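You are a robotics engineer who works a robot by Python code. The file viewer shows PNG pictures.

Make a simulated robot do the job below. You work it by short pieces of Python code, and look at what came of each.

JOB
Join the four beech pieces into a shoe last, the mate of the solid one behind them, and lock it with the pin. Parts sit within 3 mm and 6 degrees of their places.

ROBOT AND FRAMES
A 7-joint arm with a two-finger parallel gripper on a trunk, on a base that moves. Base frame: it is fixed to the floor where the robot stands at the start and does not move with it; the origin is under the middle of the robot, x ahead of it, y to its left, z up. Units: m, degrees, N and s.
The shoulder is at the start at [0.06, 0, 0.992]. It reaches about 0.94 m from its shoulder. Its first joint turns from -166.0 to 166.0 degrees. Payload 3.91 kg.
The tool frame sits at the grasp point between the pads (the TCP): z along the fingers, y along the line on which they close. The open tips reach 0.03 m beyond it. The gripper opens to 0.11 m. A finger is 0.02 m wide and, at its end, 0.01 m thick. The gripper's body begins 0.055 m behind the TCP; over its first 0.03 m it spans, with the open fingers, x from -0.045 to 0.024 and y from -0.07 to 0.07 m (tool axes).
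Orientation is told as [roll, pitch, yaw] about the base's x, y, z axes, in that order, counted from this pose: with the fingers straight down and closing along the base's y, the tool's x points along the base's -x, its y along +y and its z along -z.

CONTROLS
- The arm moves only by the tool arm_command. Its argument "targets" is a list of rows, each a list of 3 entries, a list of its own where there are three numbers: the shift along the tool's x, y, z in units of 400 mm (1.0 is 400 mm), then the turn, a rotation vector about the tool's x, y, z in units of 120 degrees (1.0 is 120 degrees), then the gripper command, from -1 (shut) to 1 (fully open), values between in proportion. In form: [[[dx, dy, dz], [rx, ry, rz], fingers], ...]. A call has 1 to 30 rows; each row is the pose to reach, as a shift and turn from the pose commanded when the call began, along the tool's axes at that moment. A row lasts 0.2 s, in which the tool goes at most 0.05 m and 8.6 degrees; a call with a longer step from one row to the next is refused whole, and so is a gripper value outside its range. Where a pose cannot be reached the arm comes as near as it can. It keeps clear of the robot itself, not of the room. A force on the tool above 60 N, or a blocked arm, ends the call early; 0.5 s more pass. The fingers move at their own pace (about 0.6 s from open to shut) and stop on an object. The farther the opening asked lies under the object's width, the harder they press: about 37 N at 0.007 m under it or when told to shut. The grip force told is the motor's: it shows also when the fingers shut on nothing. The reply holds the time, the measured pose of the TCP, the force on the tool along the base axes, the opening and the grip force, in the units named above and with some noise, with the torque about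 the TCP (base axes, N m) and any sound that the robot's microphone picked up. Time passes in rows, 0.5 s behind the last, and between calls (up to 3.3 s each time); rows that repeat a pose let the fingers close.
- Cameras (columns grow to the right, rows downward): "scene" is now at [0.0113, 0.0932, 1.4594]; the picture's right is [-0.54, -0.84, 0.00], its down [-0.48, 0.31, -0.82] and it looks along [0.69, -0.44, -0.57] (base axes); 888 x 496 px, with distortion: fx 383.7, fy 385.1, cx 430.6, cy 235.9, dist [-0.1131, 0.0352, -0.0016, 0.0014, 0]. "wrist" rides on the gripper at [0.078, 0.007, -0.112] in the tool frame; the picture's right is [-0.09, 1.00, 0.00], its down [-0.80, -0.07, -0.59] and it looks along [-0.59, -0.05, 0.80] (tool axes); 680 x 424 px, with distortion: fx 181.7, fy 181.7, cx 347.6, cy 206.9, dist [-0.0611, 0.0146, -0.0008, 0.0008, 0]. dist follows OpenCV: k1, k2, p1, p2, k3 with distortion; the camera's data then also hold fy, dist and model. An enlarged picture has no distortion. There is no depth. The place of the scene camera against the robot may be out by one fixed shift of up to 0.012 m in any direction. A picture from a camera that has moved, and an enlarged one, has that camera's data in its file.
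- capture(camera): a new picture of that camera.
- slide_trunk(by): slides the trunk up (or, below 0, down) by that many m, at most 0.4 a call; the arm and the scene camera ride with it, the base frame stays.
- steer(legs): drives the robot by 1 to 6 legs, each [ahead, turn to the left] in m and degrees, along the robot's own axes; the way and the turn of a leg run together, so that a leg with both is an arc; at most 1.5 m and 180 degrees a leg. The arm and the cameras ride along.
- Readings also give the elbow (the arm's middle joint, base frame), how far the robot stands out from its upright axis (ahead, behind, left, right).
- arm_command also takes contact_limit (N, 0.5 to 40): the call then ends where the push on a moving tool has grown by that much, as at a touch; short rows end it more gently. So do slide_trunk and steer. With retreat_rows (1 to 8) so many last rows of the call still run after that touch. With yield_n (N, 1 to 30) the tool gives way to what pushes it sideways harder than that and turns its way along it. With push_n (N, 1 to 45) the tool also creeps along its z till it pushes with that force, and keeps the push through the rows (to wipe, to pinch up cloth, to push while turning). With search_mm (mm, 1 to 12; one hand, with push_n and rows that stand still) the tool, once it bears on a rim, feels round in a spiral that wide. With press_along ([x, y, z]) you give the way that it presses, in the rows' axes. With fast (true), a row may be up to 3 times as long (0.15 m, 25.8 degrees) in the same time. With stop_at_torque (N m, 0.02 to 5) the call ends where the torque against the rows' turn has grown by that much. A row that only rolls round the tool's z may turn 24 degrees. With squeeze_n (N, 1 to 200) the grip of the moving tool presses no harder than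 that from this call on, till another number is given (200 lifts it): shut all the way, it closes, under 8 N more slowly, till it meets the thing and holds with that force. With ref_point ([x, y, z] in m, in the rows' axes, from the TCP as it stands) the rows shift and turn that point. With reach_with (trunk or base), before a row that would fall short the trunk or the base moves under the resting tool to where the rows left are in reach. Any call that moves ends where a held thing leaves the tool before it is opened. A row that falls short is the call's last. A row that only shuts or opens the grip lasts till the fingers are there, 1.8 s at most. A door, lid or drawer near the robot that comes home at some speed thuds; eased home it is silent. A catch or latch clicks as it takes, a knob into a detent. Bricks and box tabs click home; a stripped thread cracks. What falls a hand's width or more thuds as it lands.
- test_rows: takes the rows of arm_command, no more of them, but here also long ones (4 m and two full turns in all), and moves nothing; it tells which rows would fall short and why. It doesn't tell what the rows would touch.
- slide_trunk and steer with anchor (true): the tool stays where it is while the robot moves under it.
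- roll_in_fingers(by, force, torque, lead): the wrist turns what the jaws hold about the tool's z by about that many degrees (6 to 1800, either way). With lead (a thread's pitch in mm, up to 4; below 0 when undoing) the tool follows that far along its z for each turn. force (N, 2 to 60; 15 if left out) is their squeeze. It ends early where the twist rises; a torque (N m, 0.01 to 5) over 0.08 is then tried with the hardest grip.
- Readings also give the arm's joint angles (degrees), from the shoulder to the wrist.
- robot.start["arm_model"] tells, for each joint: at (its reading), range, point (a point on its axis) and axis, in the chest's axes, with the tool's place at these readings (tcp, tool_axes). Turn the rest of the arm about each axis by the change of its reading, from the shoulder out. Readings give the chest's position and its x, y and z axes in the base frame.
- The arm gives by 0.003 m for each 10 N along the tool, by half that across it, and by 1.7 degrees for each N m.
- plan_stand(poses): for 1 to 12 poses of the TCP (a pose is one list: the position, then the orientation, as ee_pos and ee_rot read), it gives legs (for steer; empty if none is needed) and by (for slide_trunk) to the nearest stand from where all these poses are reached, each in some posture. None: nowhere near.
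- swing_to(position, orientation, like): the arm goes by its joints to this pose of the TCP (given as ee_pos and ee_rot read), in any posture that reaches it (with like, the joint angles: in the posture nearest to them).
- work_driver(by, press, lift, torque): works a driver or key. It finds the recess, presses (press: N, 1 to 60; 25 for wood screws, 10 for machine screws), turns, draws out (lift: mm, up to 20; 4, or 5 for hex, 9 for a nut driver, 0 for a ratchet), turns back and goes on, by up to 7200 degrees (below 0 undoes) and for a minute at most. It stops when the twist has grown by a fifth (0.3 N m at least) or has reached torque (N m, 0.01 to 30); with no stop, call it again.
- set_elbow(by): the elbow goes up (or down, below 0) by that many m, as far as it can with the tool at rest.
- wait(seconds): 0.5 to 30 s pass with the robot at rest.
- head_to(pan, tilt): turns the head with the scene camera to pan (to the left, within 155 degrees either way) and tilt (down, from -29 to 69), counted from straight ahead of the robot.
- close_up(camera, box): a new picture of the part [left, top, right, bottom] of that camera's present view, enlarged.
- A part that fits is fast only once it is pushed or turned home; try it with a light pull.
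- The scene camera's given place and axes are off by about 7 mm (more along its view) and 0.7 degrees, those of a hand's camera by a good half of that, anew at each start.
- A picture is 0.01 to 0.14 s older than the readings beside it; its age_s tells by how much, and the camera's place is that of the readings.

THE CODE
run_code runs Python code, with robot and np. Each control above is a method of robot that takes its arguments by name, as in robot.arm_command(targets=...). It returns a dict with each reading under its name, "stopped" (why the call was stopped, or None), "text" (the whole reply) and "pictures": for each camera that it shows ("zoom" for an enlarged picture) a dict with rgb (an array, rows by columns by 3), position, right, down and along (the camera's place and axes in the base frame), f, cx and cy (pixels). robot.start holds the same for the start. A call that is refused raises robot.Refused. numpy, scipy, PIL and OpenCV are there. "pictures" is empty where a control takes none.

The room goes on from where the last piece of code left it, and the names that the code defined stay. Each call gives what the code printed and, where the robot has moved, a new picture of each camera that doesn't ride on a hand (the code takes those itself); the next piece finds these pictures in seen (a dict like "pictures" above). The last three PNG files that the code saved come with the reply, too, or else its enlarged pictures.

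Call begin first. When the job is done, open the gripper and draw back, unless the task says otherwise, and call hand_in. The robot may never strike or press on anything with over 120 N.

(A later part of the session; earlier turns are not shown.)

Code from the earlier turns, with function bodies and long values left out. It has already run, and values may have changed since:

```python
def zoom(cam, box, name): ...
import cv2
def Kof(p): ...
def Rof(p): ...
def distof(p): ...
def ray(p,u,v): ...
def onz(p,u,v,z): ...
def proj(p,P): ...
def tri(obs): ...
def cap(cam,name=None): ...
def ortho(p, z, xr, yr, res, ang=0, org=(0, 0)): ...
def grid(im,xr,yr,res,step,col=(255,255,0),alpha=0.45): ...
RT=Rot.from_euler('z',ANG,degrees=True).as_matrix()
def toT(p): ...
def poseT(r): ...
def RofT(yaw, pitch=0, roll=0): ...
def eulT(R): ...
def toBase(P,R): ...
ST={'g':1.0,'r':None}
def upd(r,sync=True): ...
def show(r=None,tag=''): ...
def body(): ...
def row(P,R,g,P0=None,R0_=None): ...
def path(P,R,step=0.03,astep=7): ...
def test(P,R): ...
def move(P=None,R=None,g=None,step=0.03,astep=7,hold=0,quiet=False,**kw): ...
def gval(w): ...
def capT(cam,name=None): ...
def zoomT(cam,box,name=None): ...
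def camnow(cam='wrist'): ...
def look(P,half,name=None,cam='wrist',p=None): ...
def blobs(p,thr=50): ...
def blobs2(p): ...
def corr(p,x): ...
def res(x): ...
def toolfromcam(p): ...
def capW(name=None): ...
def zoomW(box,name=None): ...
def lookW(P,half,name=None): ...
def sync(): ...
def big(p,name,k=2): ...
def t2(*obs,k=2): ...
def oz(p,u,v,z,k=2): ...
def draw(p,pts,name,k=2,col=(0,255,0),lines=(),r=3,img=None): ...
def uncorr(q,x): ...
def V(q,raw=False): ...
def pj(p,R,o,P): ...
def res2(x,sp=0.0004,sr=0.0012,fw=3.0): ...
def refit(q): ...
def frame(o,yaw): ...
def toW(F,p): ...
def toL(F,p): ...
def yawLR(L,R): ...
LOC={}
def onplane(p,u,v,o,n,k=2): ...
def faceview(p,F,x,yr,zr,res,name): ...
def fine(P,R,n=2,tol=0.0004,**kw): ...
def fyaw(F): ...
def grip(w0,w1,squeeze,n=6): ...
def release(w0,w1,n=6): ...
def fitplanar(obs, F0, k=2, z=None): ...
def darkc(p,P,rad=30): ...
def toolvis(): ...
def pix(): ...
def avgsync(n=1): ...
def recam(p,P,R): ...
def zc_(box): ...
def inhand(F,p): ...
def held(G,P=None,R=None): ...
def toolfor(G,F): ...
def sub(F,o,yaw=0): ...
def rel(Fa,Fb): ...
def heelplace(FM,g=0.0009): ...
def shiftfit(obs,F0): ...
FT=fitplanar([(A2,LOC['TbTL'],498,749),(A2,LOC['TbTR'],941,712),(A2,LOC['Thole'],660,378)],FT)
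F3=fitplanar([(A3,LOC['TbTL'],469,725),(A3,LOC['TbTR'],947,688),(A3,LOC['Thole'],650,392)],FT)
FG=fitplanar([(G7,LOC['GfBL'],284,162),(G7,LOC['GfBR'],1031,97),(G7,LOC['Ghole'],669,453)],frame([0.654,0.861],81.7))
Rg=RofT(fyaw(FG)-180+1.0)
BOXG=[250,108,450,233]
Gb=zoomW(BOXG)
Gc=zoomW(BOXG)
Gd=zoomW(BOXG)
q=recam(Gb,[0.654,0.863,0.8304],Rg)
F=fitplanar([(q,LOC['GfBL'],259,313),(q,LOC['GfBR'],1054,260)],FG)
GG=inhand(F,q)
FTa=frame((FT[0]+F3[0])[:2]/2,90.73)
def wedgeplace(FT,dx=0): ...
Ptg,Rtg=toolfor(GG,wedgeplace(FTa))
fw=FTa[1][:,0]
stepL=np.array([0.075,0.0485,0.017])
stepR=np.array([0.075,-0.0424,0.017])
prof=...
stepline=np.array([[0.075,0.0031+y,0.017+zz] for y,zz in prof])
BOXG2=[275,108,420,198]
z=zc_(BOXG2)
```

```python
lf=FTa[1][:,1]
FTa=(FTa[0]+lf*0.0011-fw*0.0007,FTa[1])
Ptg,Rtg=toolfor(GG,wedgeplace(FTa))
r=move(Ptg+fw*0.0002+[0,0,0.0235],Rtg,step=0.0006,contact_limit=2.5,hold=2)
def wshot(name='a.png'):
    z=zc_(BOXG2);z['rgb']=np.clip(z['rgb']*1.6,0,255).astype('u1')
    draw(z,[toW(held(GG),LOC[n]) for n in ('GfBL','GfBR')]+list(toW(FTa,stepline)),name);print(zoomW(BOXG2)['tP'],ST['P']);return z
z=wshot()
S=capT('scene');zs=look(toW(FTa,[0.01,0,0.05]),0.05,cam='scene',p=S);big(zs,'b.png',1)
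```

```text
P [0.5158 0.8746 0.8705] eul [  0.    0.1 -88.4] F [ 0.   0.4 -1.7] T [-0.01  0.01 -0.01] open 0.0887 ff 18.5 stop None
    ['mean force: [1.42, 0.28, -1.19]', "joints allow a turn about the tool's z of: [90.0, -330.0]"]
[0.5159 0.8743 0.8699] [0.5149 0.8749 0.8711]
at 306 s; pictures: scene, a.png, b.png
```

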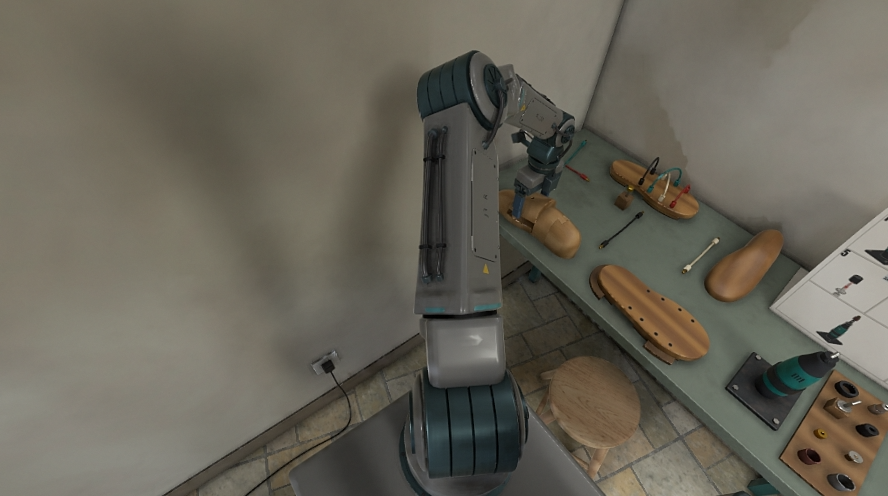

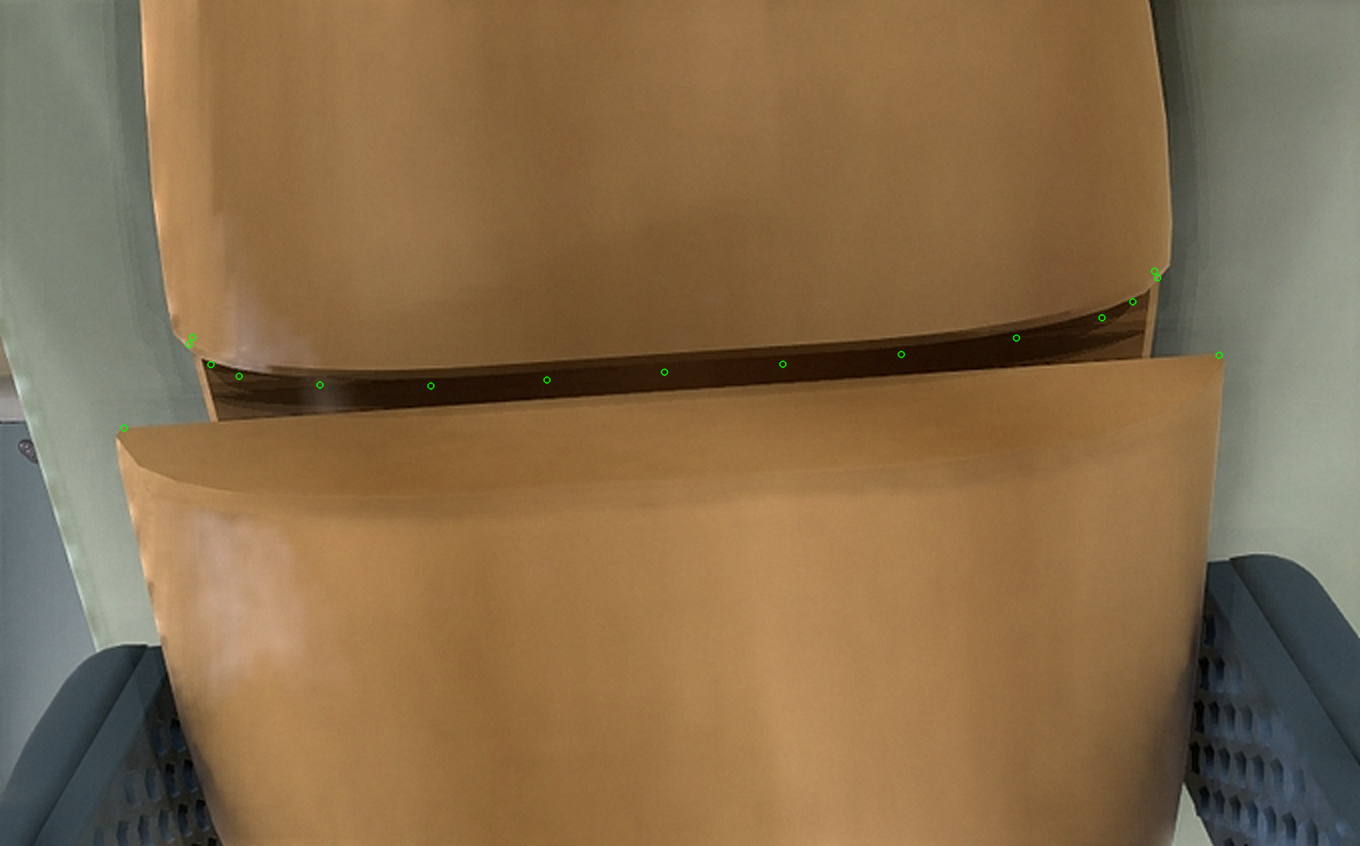

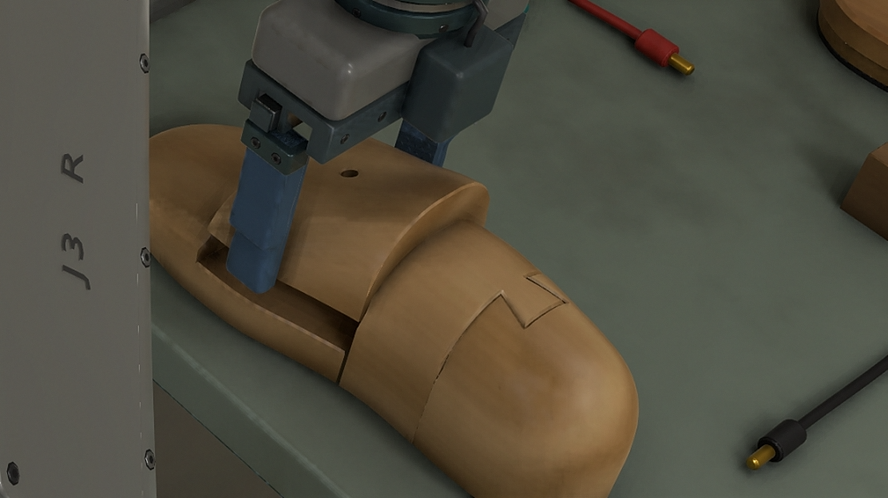

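```python
FTa=(FTa[0]+fw*0.0005,FTa[1])
Ptg,Rtg=toolfor(GG,wedgeplace(FTa))
r=move(Ptg+[0,0,0.012],Rtg,step=0.0008,contact_limit=2.5,hold=2)
if not r['stopped']:
    r=move(Ptg+[0,0,0.003],Rtg,step=0.0008,contact_limit=2.5,hold=2)
z=wshot()
zs=look(toW(FTa,[0.03,0,0.04]),0.05,cam='scene',p=S);big(zs,'b.png',1)
```

```text
P [0.5157 0.8733 0.8586] eul [  0.    0.2 -88.2] F [-0.1 -0.5 -1. ] T [ 0.05 -0.02  0.02] open 0.0887 ff 18.1 stop None
    ['mean force: [-0.1, 0.39, -1.54]', "joints allow a turn about the tool's z of: [90.0, -330.0]"]
!! err 0.0017 P [0.5157 0.8738 0.8508] eul [  0.1   0.2 -88.2] F [0.  0.  0.5] T [-0.   -0.01  0.  ] open 0.0887 ff 18.3 stop stopped in row 13: the force on the tool changed by as much as was asked; the commanded pose now lies on the row's line, as far along as the tool got
    ["joints allow a turn about the tool's z of: [90.0, -330.0]", "stopped in row 13: the force on the tool changed by as much as was asked; the commanded pose now lies on the row's line, as far along as the tool got"]
[0.5173 0.8743 0.8507] [0.5157 0.8738 0.8508]
at 313 s; pictures: scene, a.png, b.png
```

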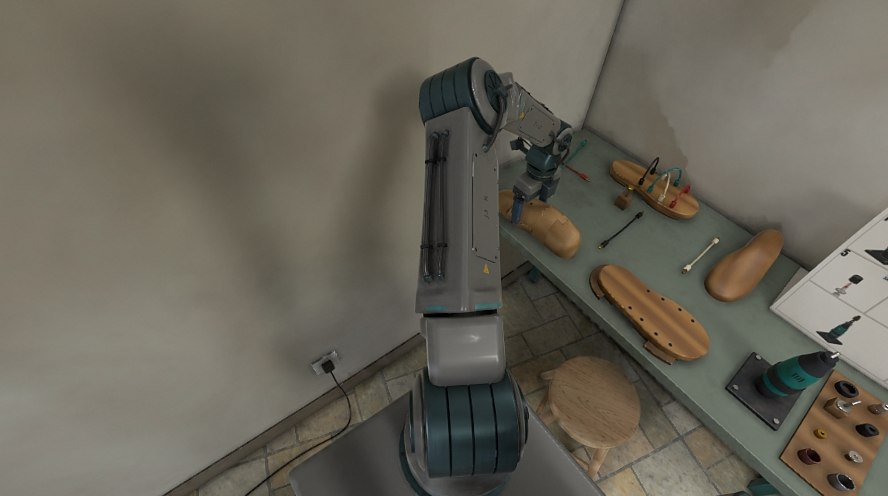

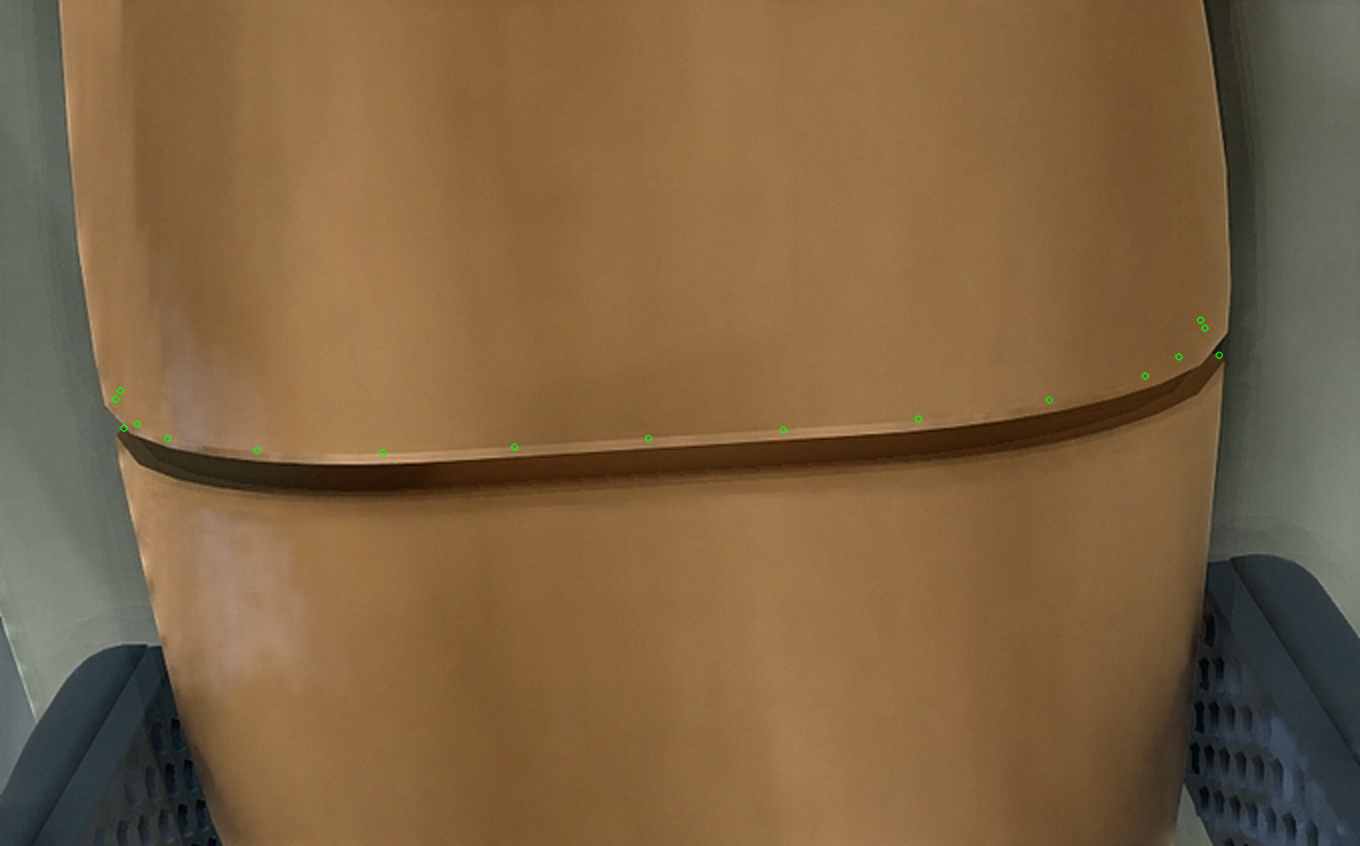

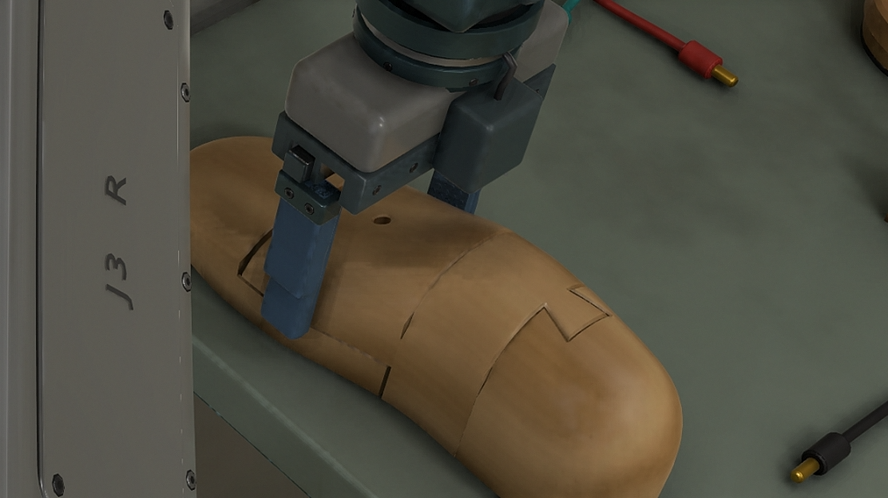

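```python
Pc=ST['P'].copy()
move(Pc+[0,0,0.0009],quiet=True,hold=1)
r=move(Pc+fw*0.0016+[0,0,0.0009],step=0.0005,contact_limit=2.5,hold=2)
z=zc_(BOXG2);z['rgb']=np.clip(z['rgb']*1.6,0,255).astype('u1');big(z,'a.png')
zs=look(toW(FTa,[0.03,0,0.04]),0.05,cam='scene',p=S);big(zs,'b.png',1)
```

```text
P [0.5153 0.8747 0.8515] eul [  0.    0.2 -88.2] F [-0.3 -0.4 -1.6] T [-0.02 -0.03 -0.01] open 0.0887 ff 18.2 stop None
    ['mean force: [0.11, -0.36, -1.64]', "joints allow a turn about the tool's z of: [90.0, -330.0]"]
at 315 s; pictures: scene, a.png, b.png
```

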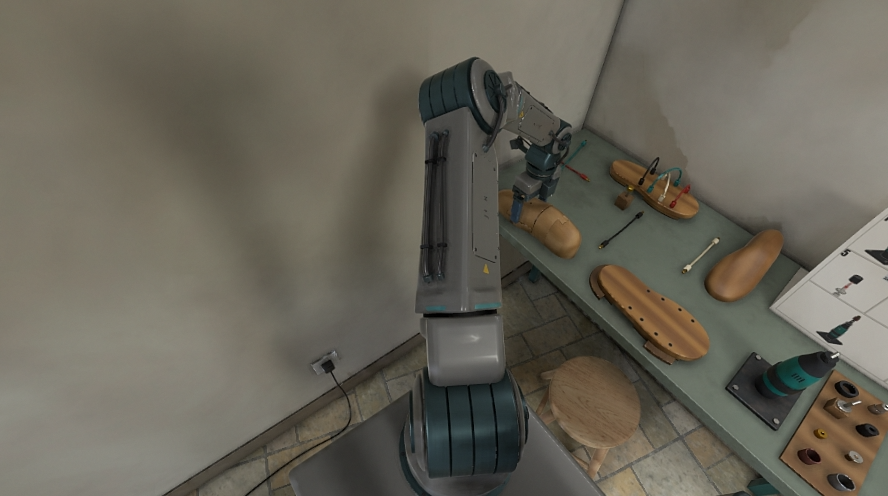

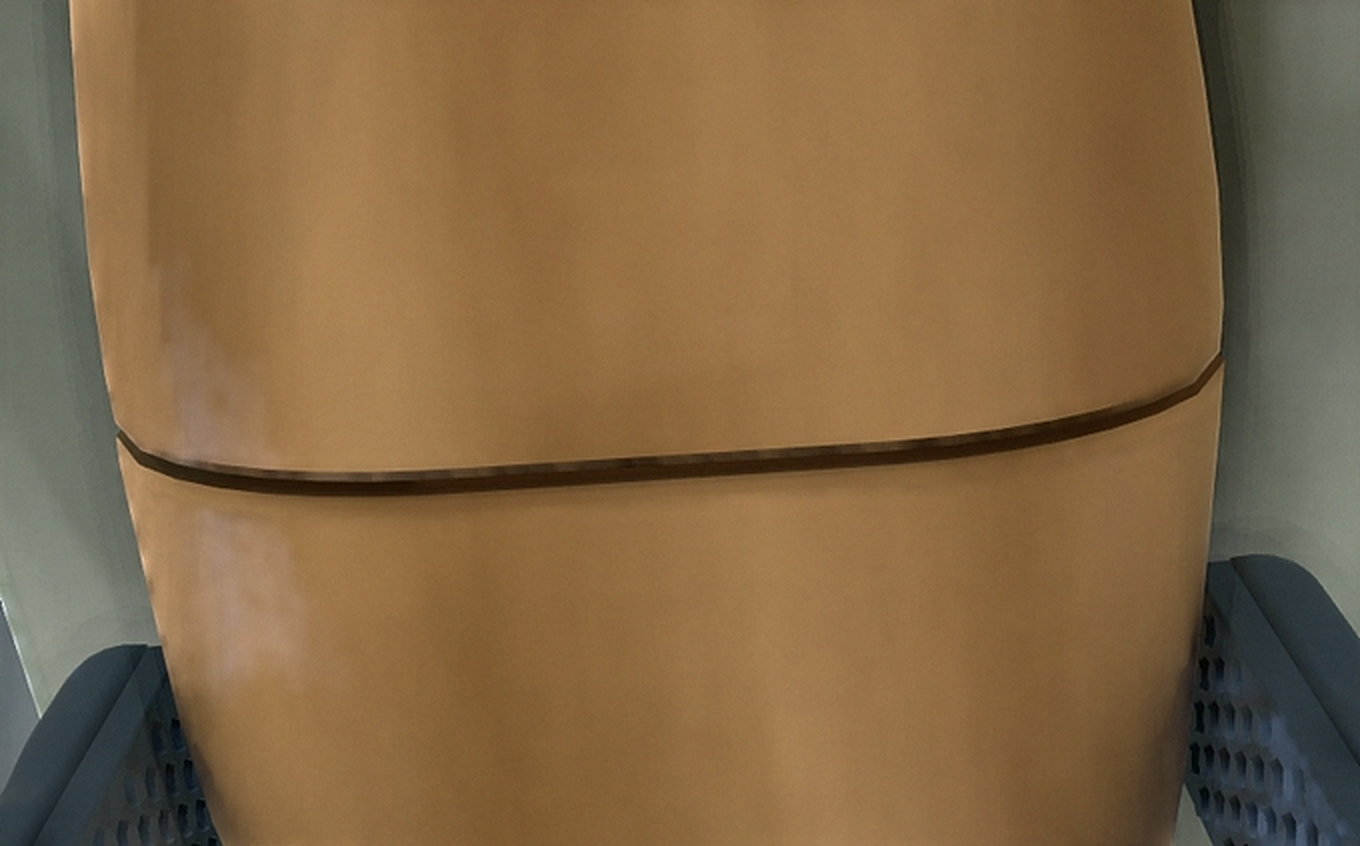

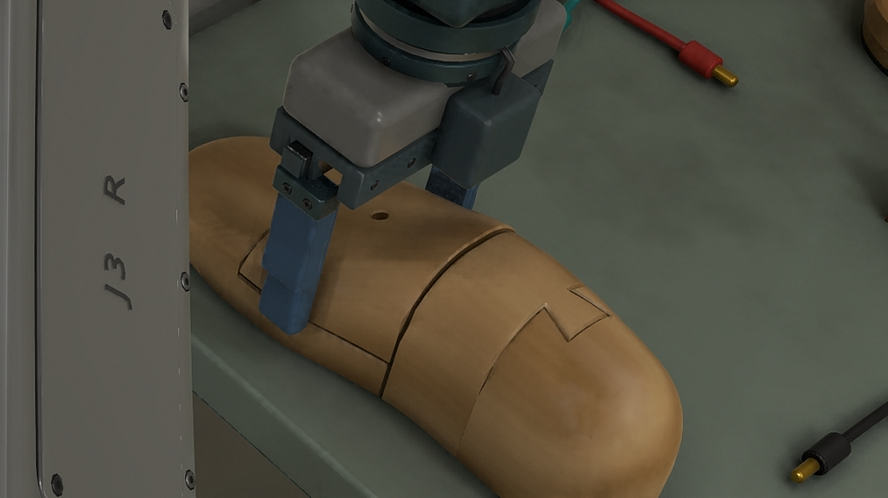

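```python
r=move(Pc+fw*0.0019+[0,0,0.0002],step=0.0004,contact_limit=2,hold=1)
release(0.089,0.108,n=8)
z=zc_(BOXG2);z['rgb']=np.clip(z['rgb']*1.6,0,255).astype('u1');big(z,'a.png')
move(ST['P']+[0,0,0.065],step=0.01,quiet=True)
hole=toW(FTa,[0.0445,0.0032,0.051])
camoff=capW();co=camoff['tR'].T@(camoff['position']-camoff['tP']);print(co)
Rv=RofT(-89.3);Pv=hole-Rv@co;Pv[2]=0.915
move(Pv,Rv,step=0.02,hold=2)
V1=lookW(hole,0.02);V1['rgb']=np.clip(V1['rgb']*1.8,0,255).astype('u1');draw(V1,[V1['position']*[1,1,0]+[0,0,0.82]],'b.png');print(V1['position'],hole)
```

```text
P [0.516  0.875  0.8511] eul [  0.    0.2 -88.2] F [ 0.6  0.4 -1.1] T [ 0.01  0.01 -0.03] open 0.0887 ff 17.5 stop None
    ["joints allow a turn about the tool's z of: [90.0, -330.0]"]
 P [0.5157 0.8755 0.8508] eul [  0.    0.2 -88.2] F [ 0.5 -0.1  0. ] T [ 0.01 -0.03 -0.02] open 0.1081 ff 0.0 stop None
    ['mean force: [0.1, -0.01, 0.01]', "joints allow a turn about the tool's z of: [90.0, -330.0]"]
[ 0.074   0.0063 -0.1068]
 P [0.5097 0.8012 0.9128] eul [ -0.1   0.2 -89.1] F [ 0.4  0.3 -0.1] T [-0.01  0.01  0.  ] open 0.1081 ff 0.1 stop None
    ['mean force: [-0.64, 0.39, 0.02]', "joints allow a turn about the tool's z of: [100.0, -330.0]"]
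[0.5148 0.8732 1.0213] [0.5146 0.8742 0.851 ]
at 321 s; pictures: scene, a.png, b.png
```

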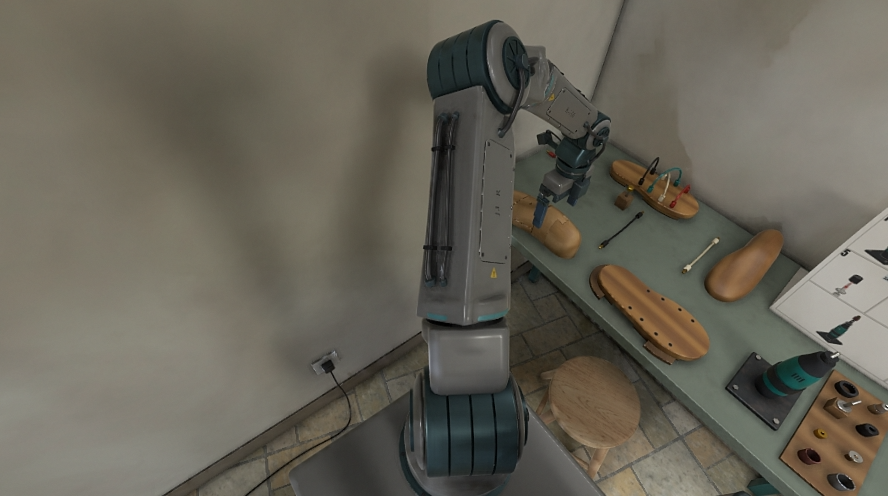

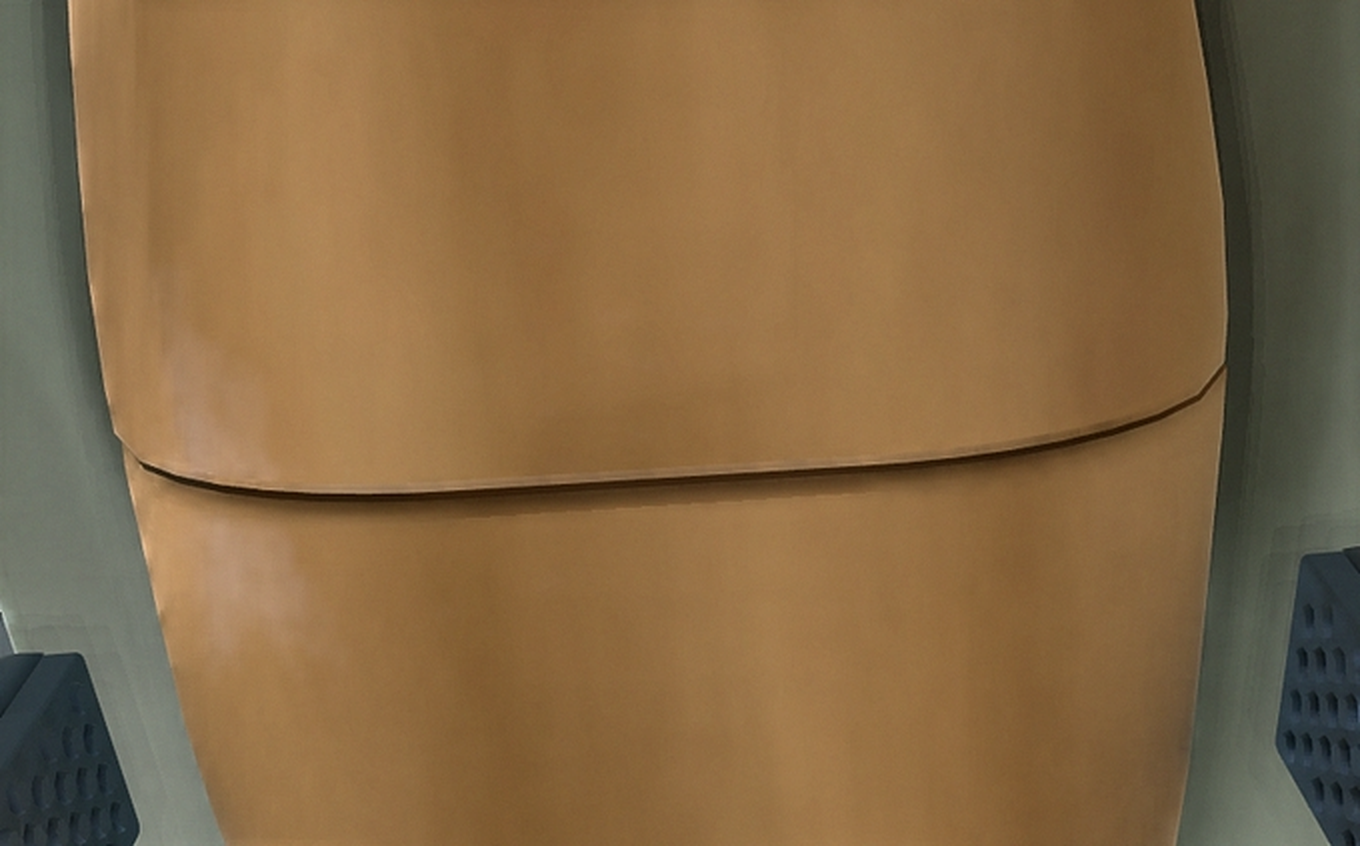

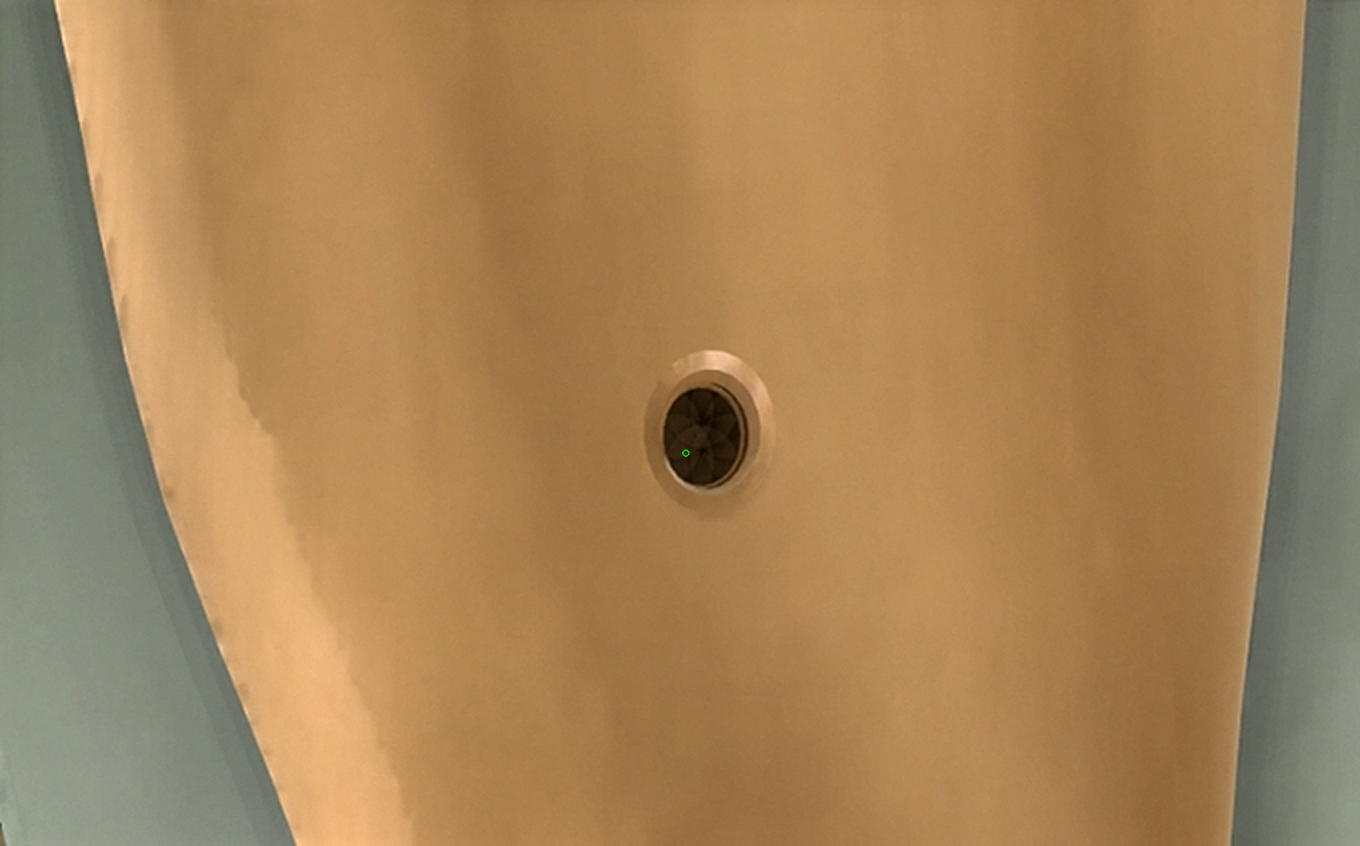

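```python
def topview(Pw,z=0.93,half=0.045):
    Pv=np.array(Pw)-Rv@co;Pv[2]=z
    move(Pv,Rv,step=0.02,hold=2,quiet=True)
    v=lookW(Pw,half);v['rgb']=np.clip(v['rgb']*1.4,0,255).astype('u1');return v
V2=topview(toW(FTa,[-0.001,0,0.06]),half=0.04);big(V2,'a.png')
V3=topview(toW(FTa,[-0.10,0,0.04]),half=0.06);big(V3,'b.png')
```

```text
at 324 s; pictures: scene, a.png, b.png
```

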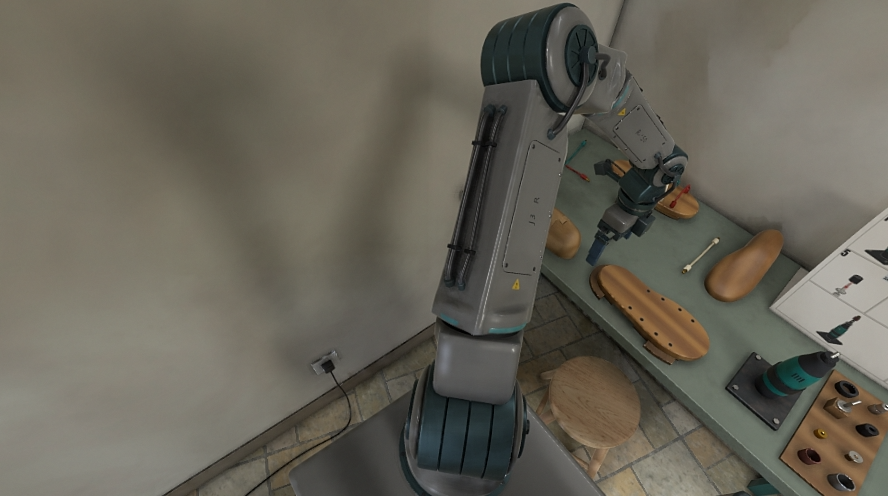

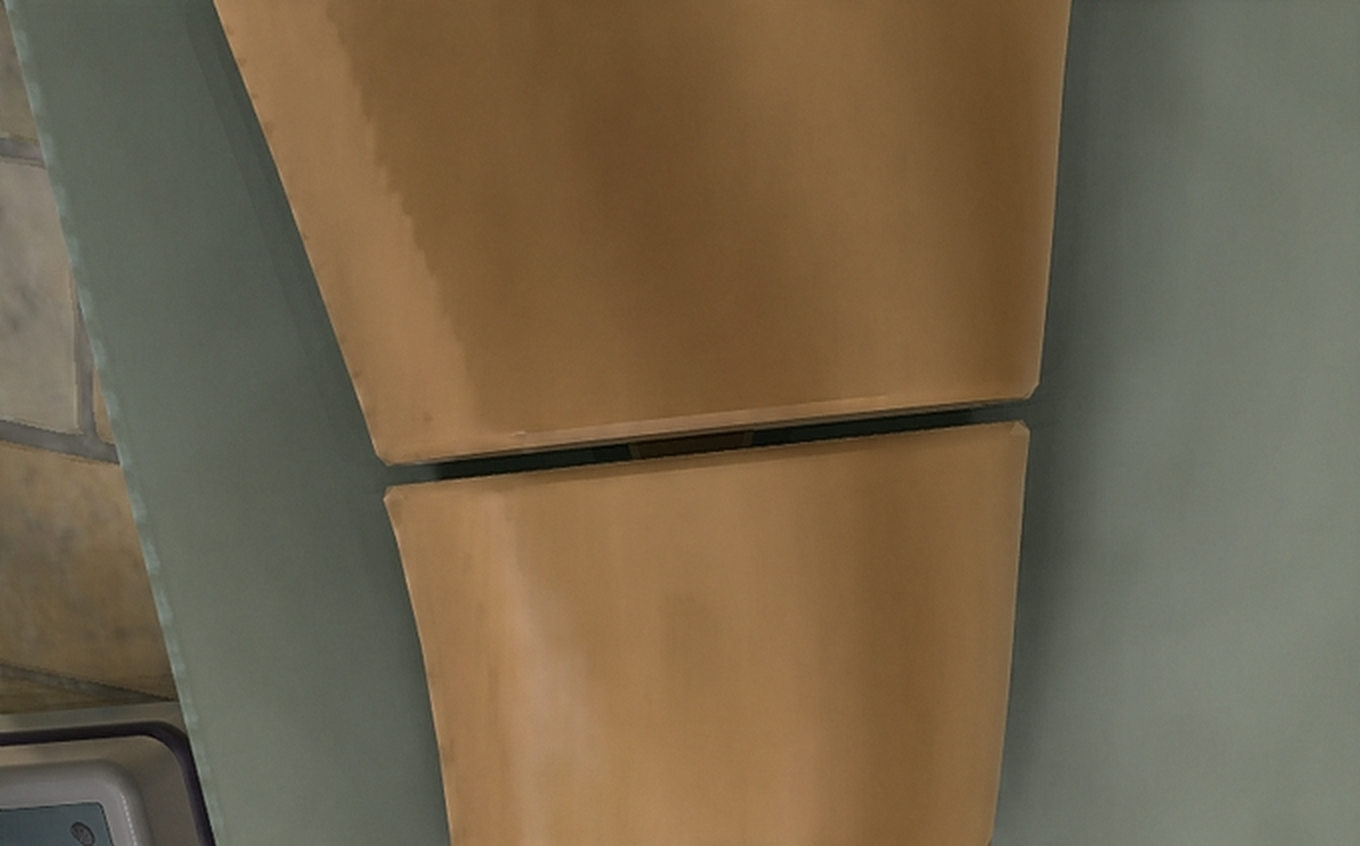

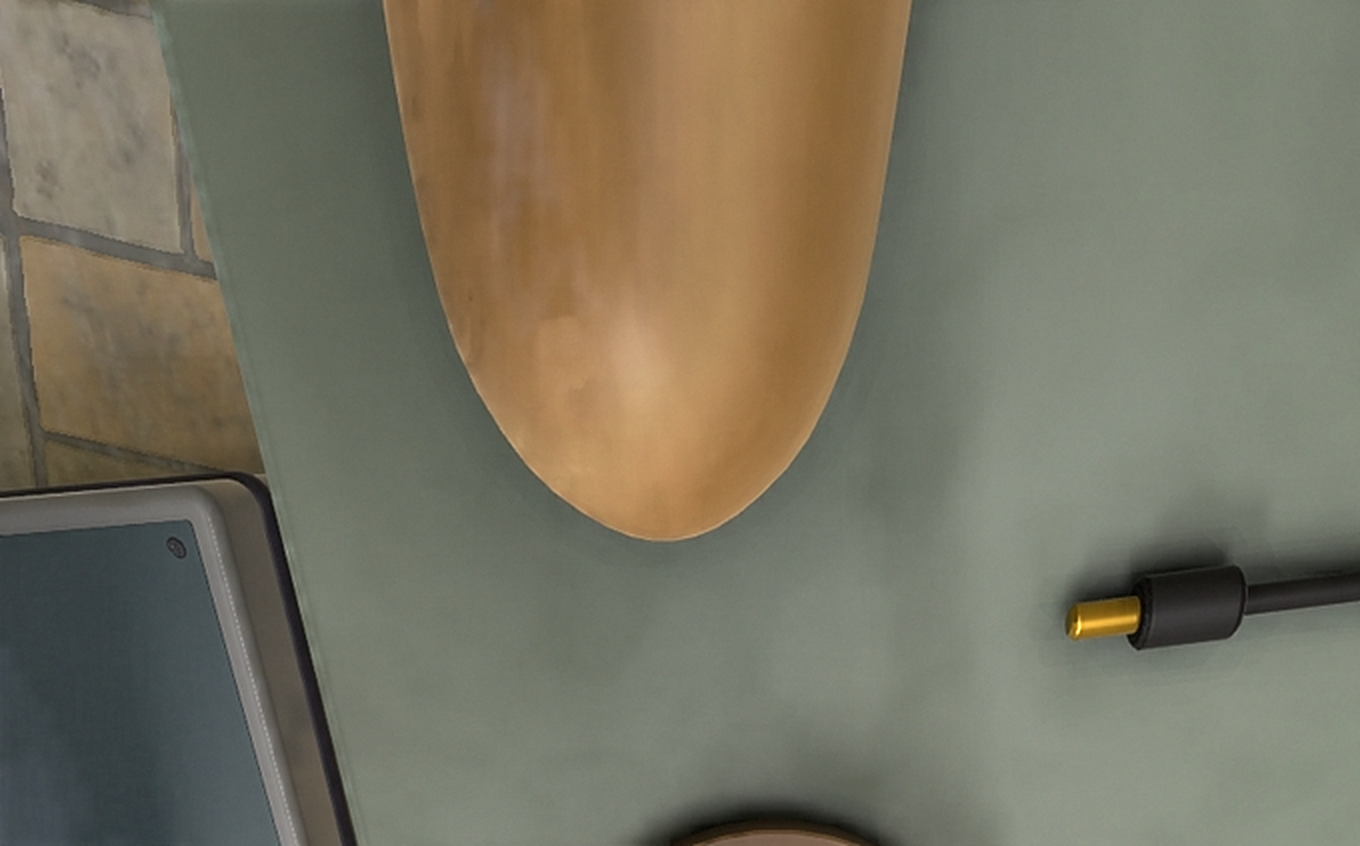

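```python
he=oz(V3,665,541,0.835);print('heel end',he,toL(FTa,he),'board',oz(V3,760,825,0.81))
print('gap',toL(FTa,oz(V2,690,431,0.87))-toL(FTa,oz(V2,691,452,0.87)))
hx=toL(FTa,he)[0]
Pp=toW(FTa,[hx-0.010-0.008,0.0,0.047]);print(Pp)
move([Pp[0],Pp[1],0.93],Rv,g=gval(0.002),step=0.02,hold=3,quiet=True);avgsync()
r=move(Pp,Rv,step=0.005,contact_limit=3)
BOXP=[255,40,445,190+8]
Q0=zc_([240,60,460,197]);big(Q0,'a.png')
```

```text
heel end [0.5162 0.7174 0.835 ] [-0.1123  0.0036  0.035 ] board [0.531  0.6668 0.81  ]
gap [ 0.0015 -0.      0.    ]
[0.52   0.6994 0.847 ]
offset [-0.1  1.7 -2.3] [-0.19  0.27  0.01]
 P [0.522  0.6973 0.848 ] eul [ -0.2  -0.1 -89.3] F [-0.4 -0.2  0.3] T [-0.01 -0.04  0.05] open 0.0007 ff 0.1 stop None
    ["joints allow a turn about the tool's z of: [110.0, -330.0]"]
at 330 s; pictures: scene, a.png
```

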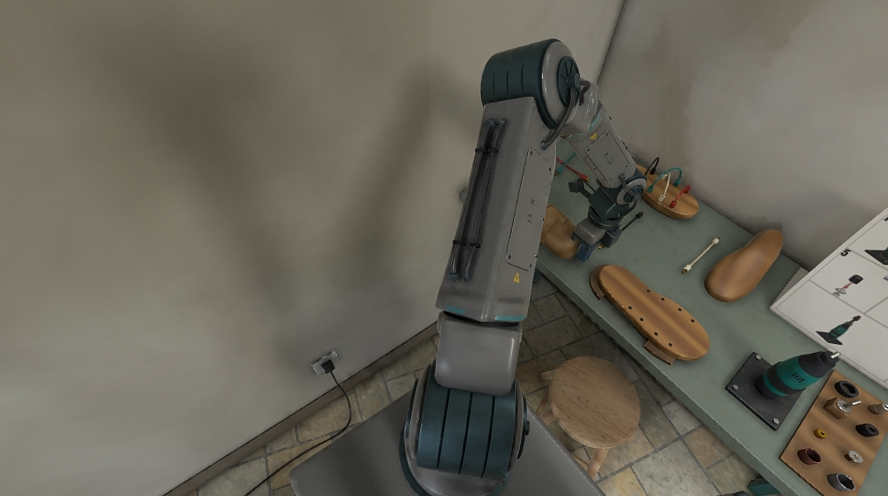

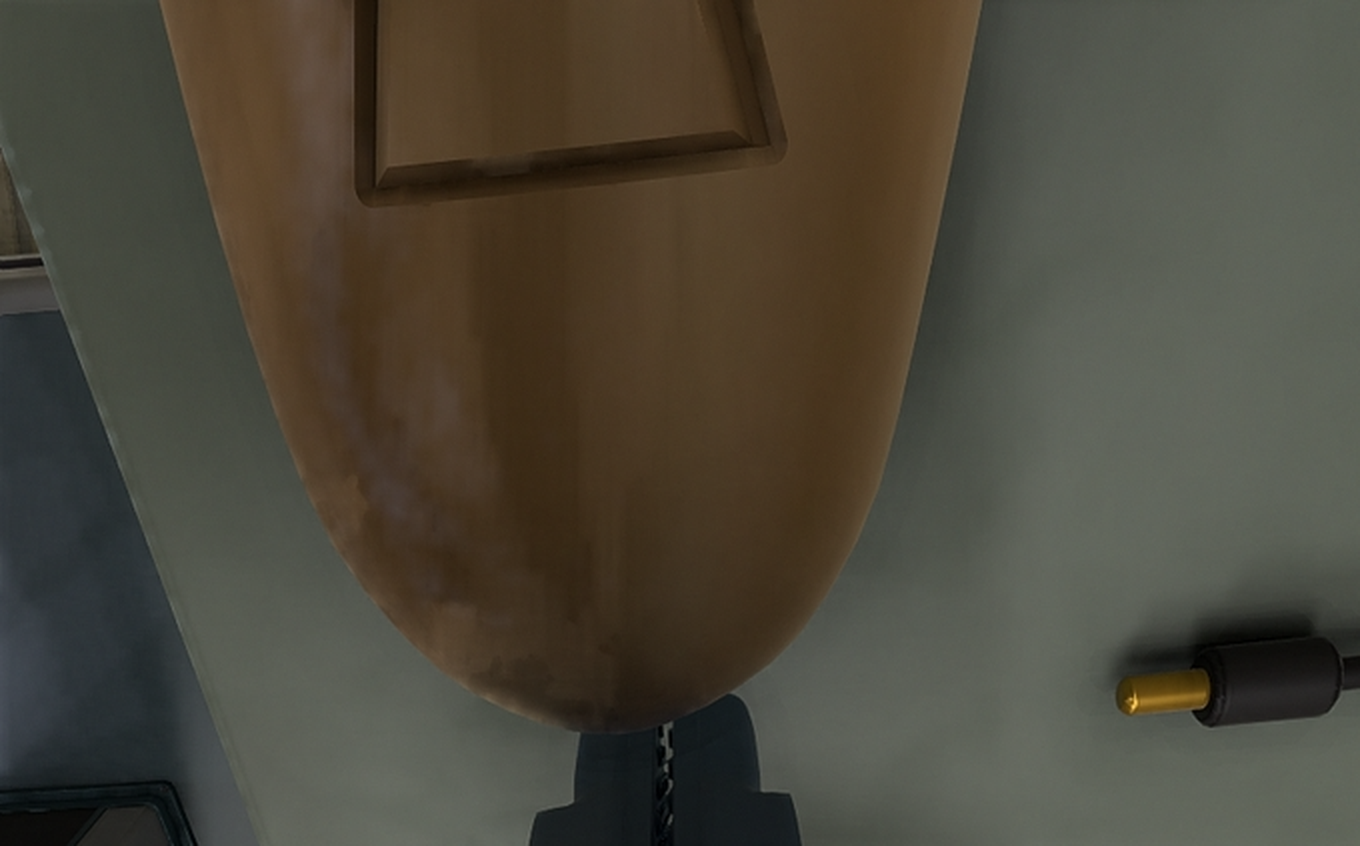

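```python
move(Pp+lf*0.003,Rv,step=0.001,quiet=True)
Pp=ST['P'].copy()
BOXP=[240,60,460,197]
def tipv(z):
    g=z['rgb'].astype(float);s=(g[...,0]-g[...,2])/(g.sum(-1)+20)
    col=s[:,225:255].mean(1);rows=np.where(col>0.09)[0];e=rows[rows<400].max()
    return e+(col[e]-0.09)/(col[e]-col[e+1]+1e-9)
vs=[tipv(zoomW(BOXP))];still=0
for i in range(1,17):
    r=move(Pp+fw*0.001*i,Rv,step=0.0005,contact_limit=7,hold=2,quiet=True)
    vs.append(tipv(zoomW(BOXP)));dv=vs[-1]-vs[-2]
    print(i,round(dv,2),(RT.T@np.array(r['force'])).round(1),r.get('mean force'))
    if r['stopped']: break
    if i>3 and abs(dv)<1.5: still+=1
    if still>=3: break
move(ST['P']-fw*0.008,Rv,step=0.002,quiet=True)
move(ST['P']+[0,0,0.083],Rv,step=0.012,quiet=True)
move(g=gval(0.08),hold=3,quiet=True)
V2=topview(toW(FTa,[0.0,0,0.06]),half=0.04);big(V2,'a.png')
V3=topview(toW(FTa,[-0.04,0,0.07]),half=0.04);big(V3,'b.png')
```

```text
1 -1.72 [-0.7 -0.1  0.4] [-0.02, 0.07, -0.02]
2 5.91 [ 1.5 -0.3 -0.4] [0.1, -0.2, -0.16]
3 5.75 [-0.4  0.   0.1] [0.21, -0.19, 0.22]
4 5.18 [ 0.1  0.3 -0.4] [-0.06, 0.12, -0.05]
5 6.71 [0.4 0.2 0.4] [-0.2, 0.1, 0.45]
6 3.97 [ 0.3  0.1 -0.2] [0.19, -0.27, 0.09]
7 0.37 [-0.3 -0.3  0.9] [-0.1, 0.37, -0.06]
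8 5.25 [ 0.2 -0.8 -0.2] [0.22, 0.37, 0.17]
9 0.37 [ 0.4 -0.4 -0.3] [-0.03, -0.11, 0.59]
10 0.47 [-0.7 -1.3 -0.3] [-0.32, -0.6, -0.21]
at 347 s; pictures: scene, a.png, b.png
```

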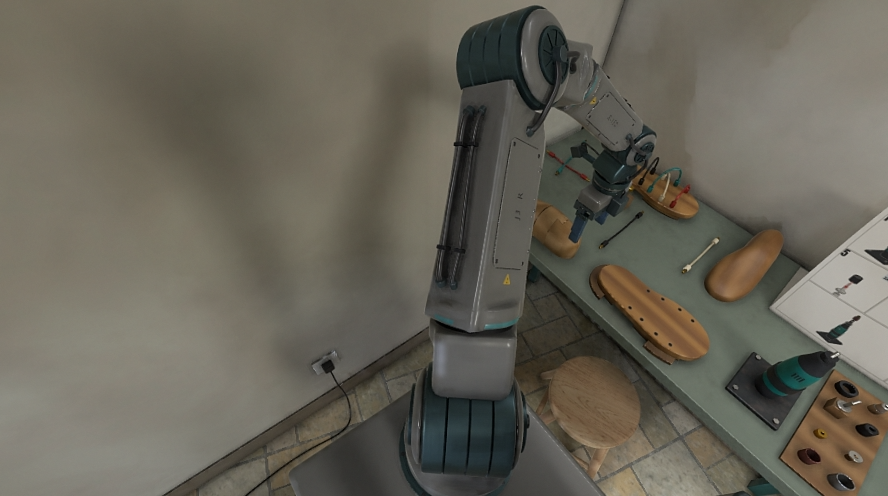

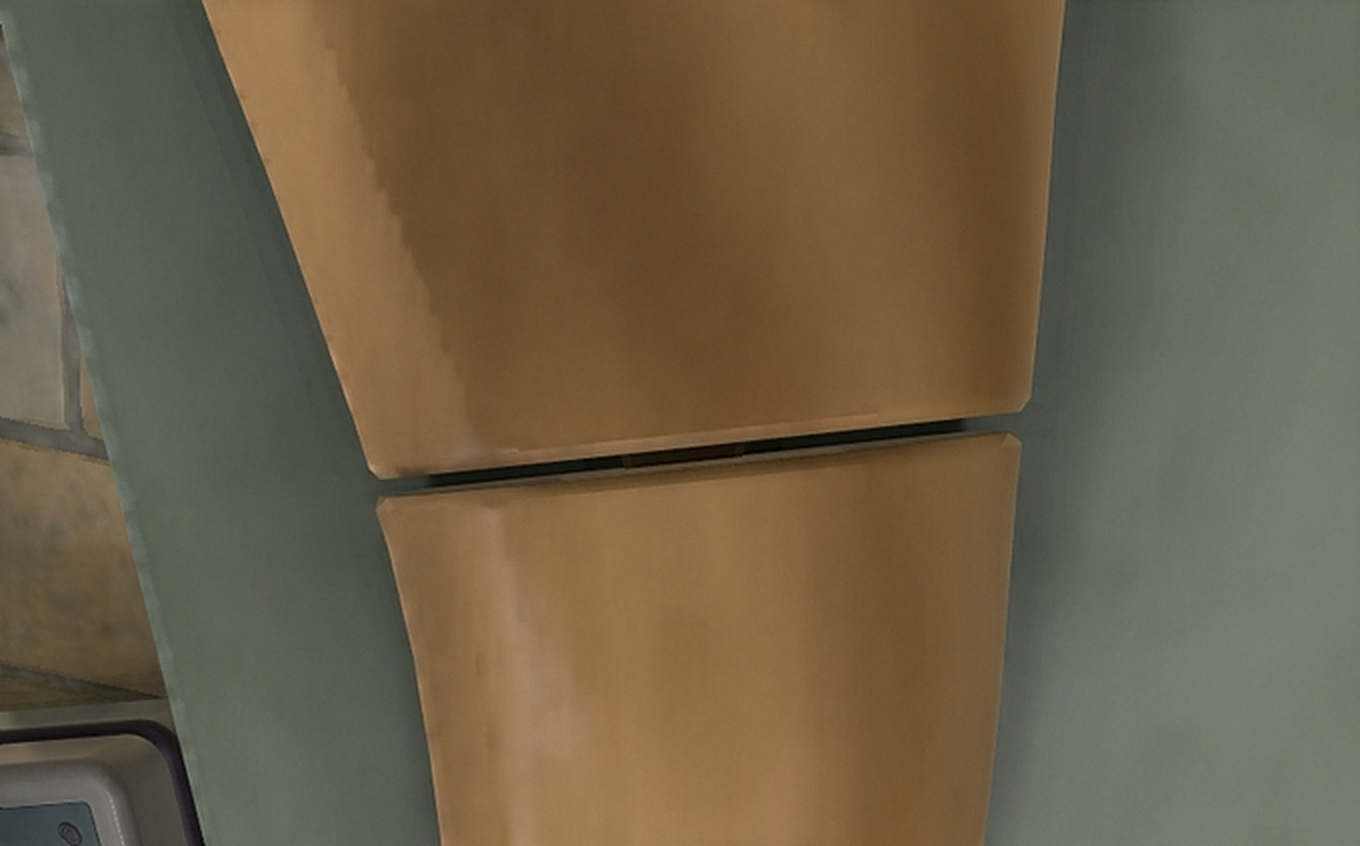

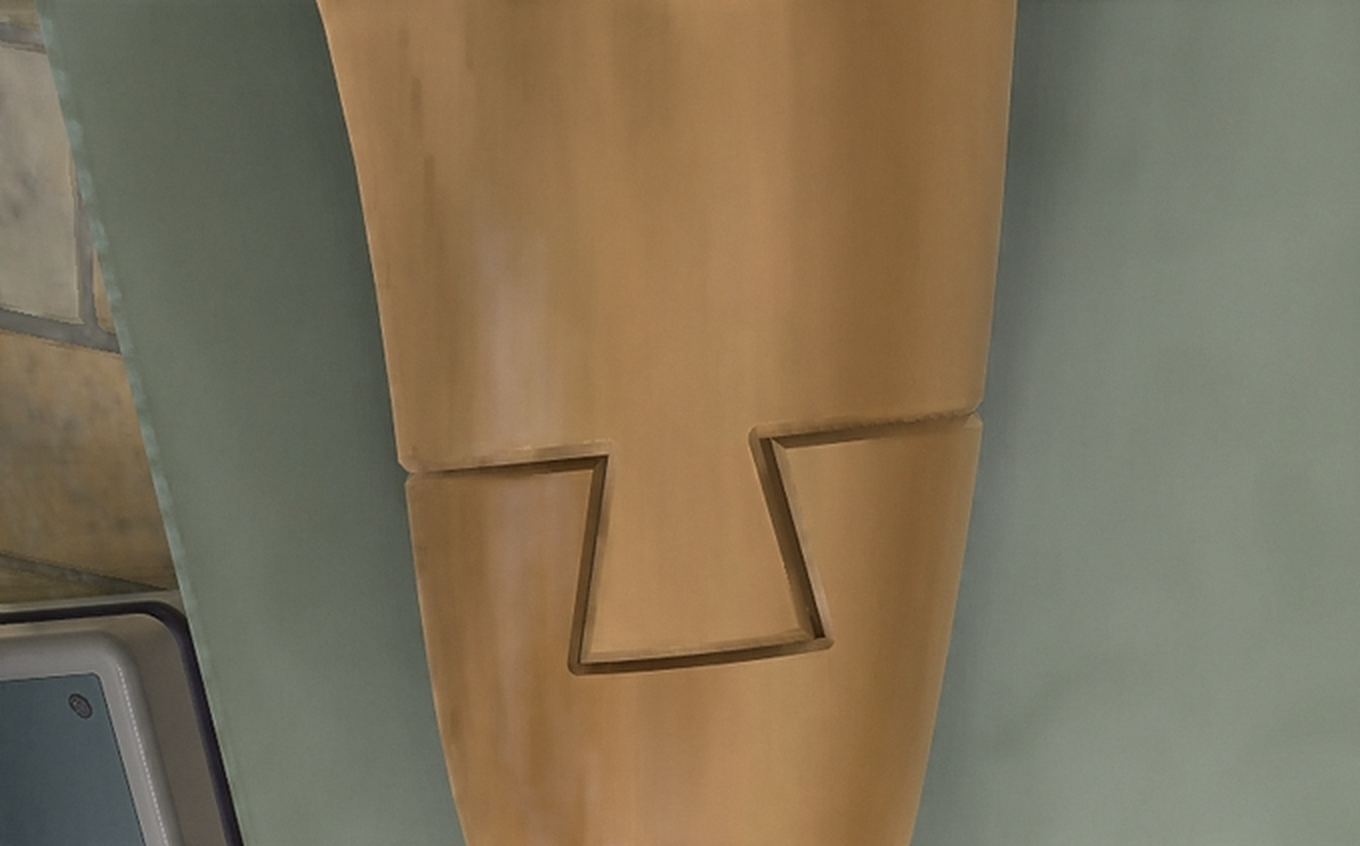

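```python
move([Pp[0],Pp[1],0.93],Rv,g=gval(0.002),step=0.02,hold=3,quiet=True)
r=move(Pp,Rv,step=0.005,contact_limit=3,quiet=True)
move(Pp+fw*0.007,Rv,step=0.001,contact_limit=7,quiet=True)
vs=[tipv(zoomW(BOXP))]
for i in range(8,14):
    r=move(Pp+fw*0.001*i,Rv,step=0.0005,contact_limit=7,hold=3,quiet=True)
    vs.append(tipv(zoomW(BOXP)));dv=vs[-1]-vs[-2]
    print(i,round(vs[-1],1),(RT.T@np.array(r.get('mean force',r['force']))).round(1))
    if r['stopped']: break
move(ST['P']-fw*0.008,Rv,step=0.002,quiet=True)
move(ST['P']+[0,0,0.083],Rv,step=0.012,quiet=True)
move(g=gval(0.08),hold=3,quiet=True)
V2=topview(toW(FTa,[0.0,0,0.06]),half=0.04);big(V2,'a.png')
V1=topview(toW(FTa,[0.0455,0.002,0.051]),z=0.915,half=0.045);big(V1,'b.png')
```

```text
8 366.9 [-0.1 -0.1 -0.4]
9 373.6 [ 0.2 -0.   0.1]
10 374.8 [-0.3 -1.  -0. ]
11 369.9 [ 0.5 -2.1  0.2]
12 372.4 [-0.  -2.8  1.3]
13 372.1 [ 0.  -2.7  0.2]
at 369 s; pictures: scene, a.png, b.png
```

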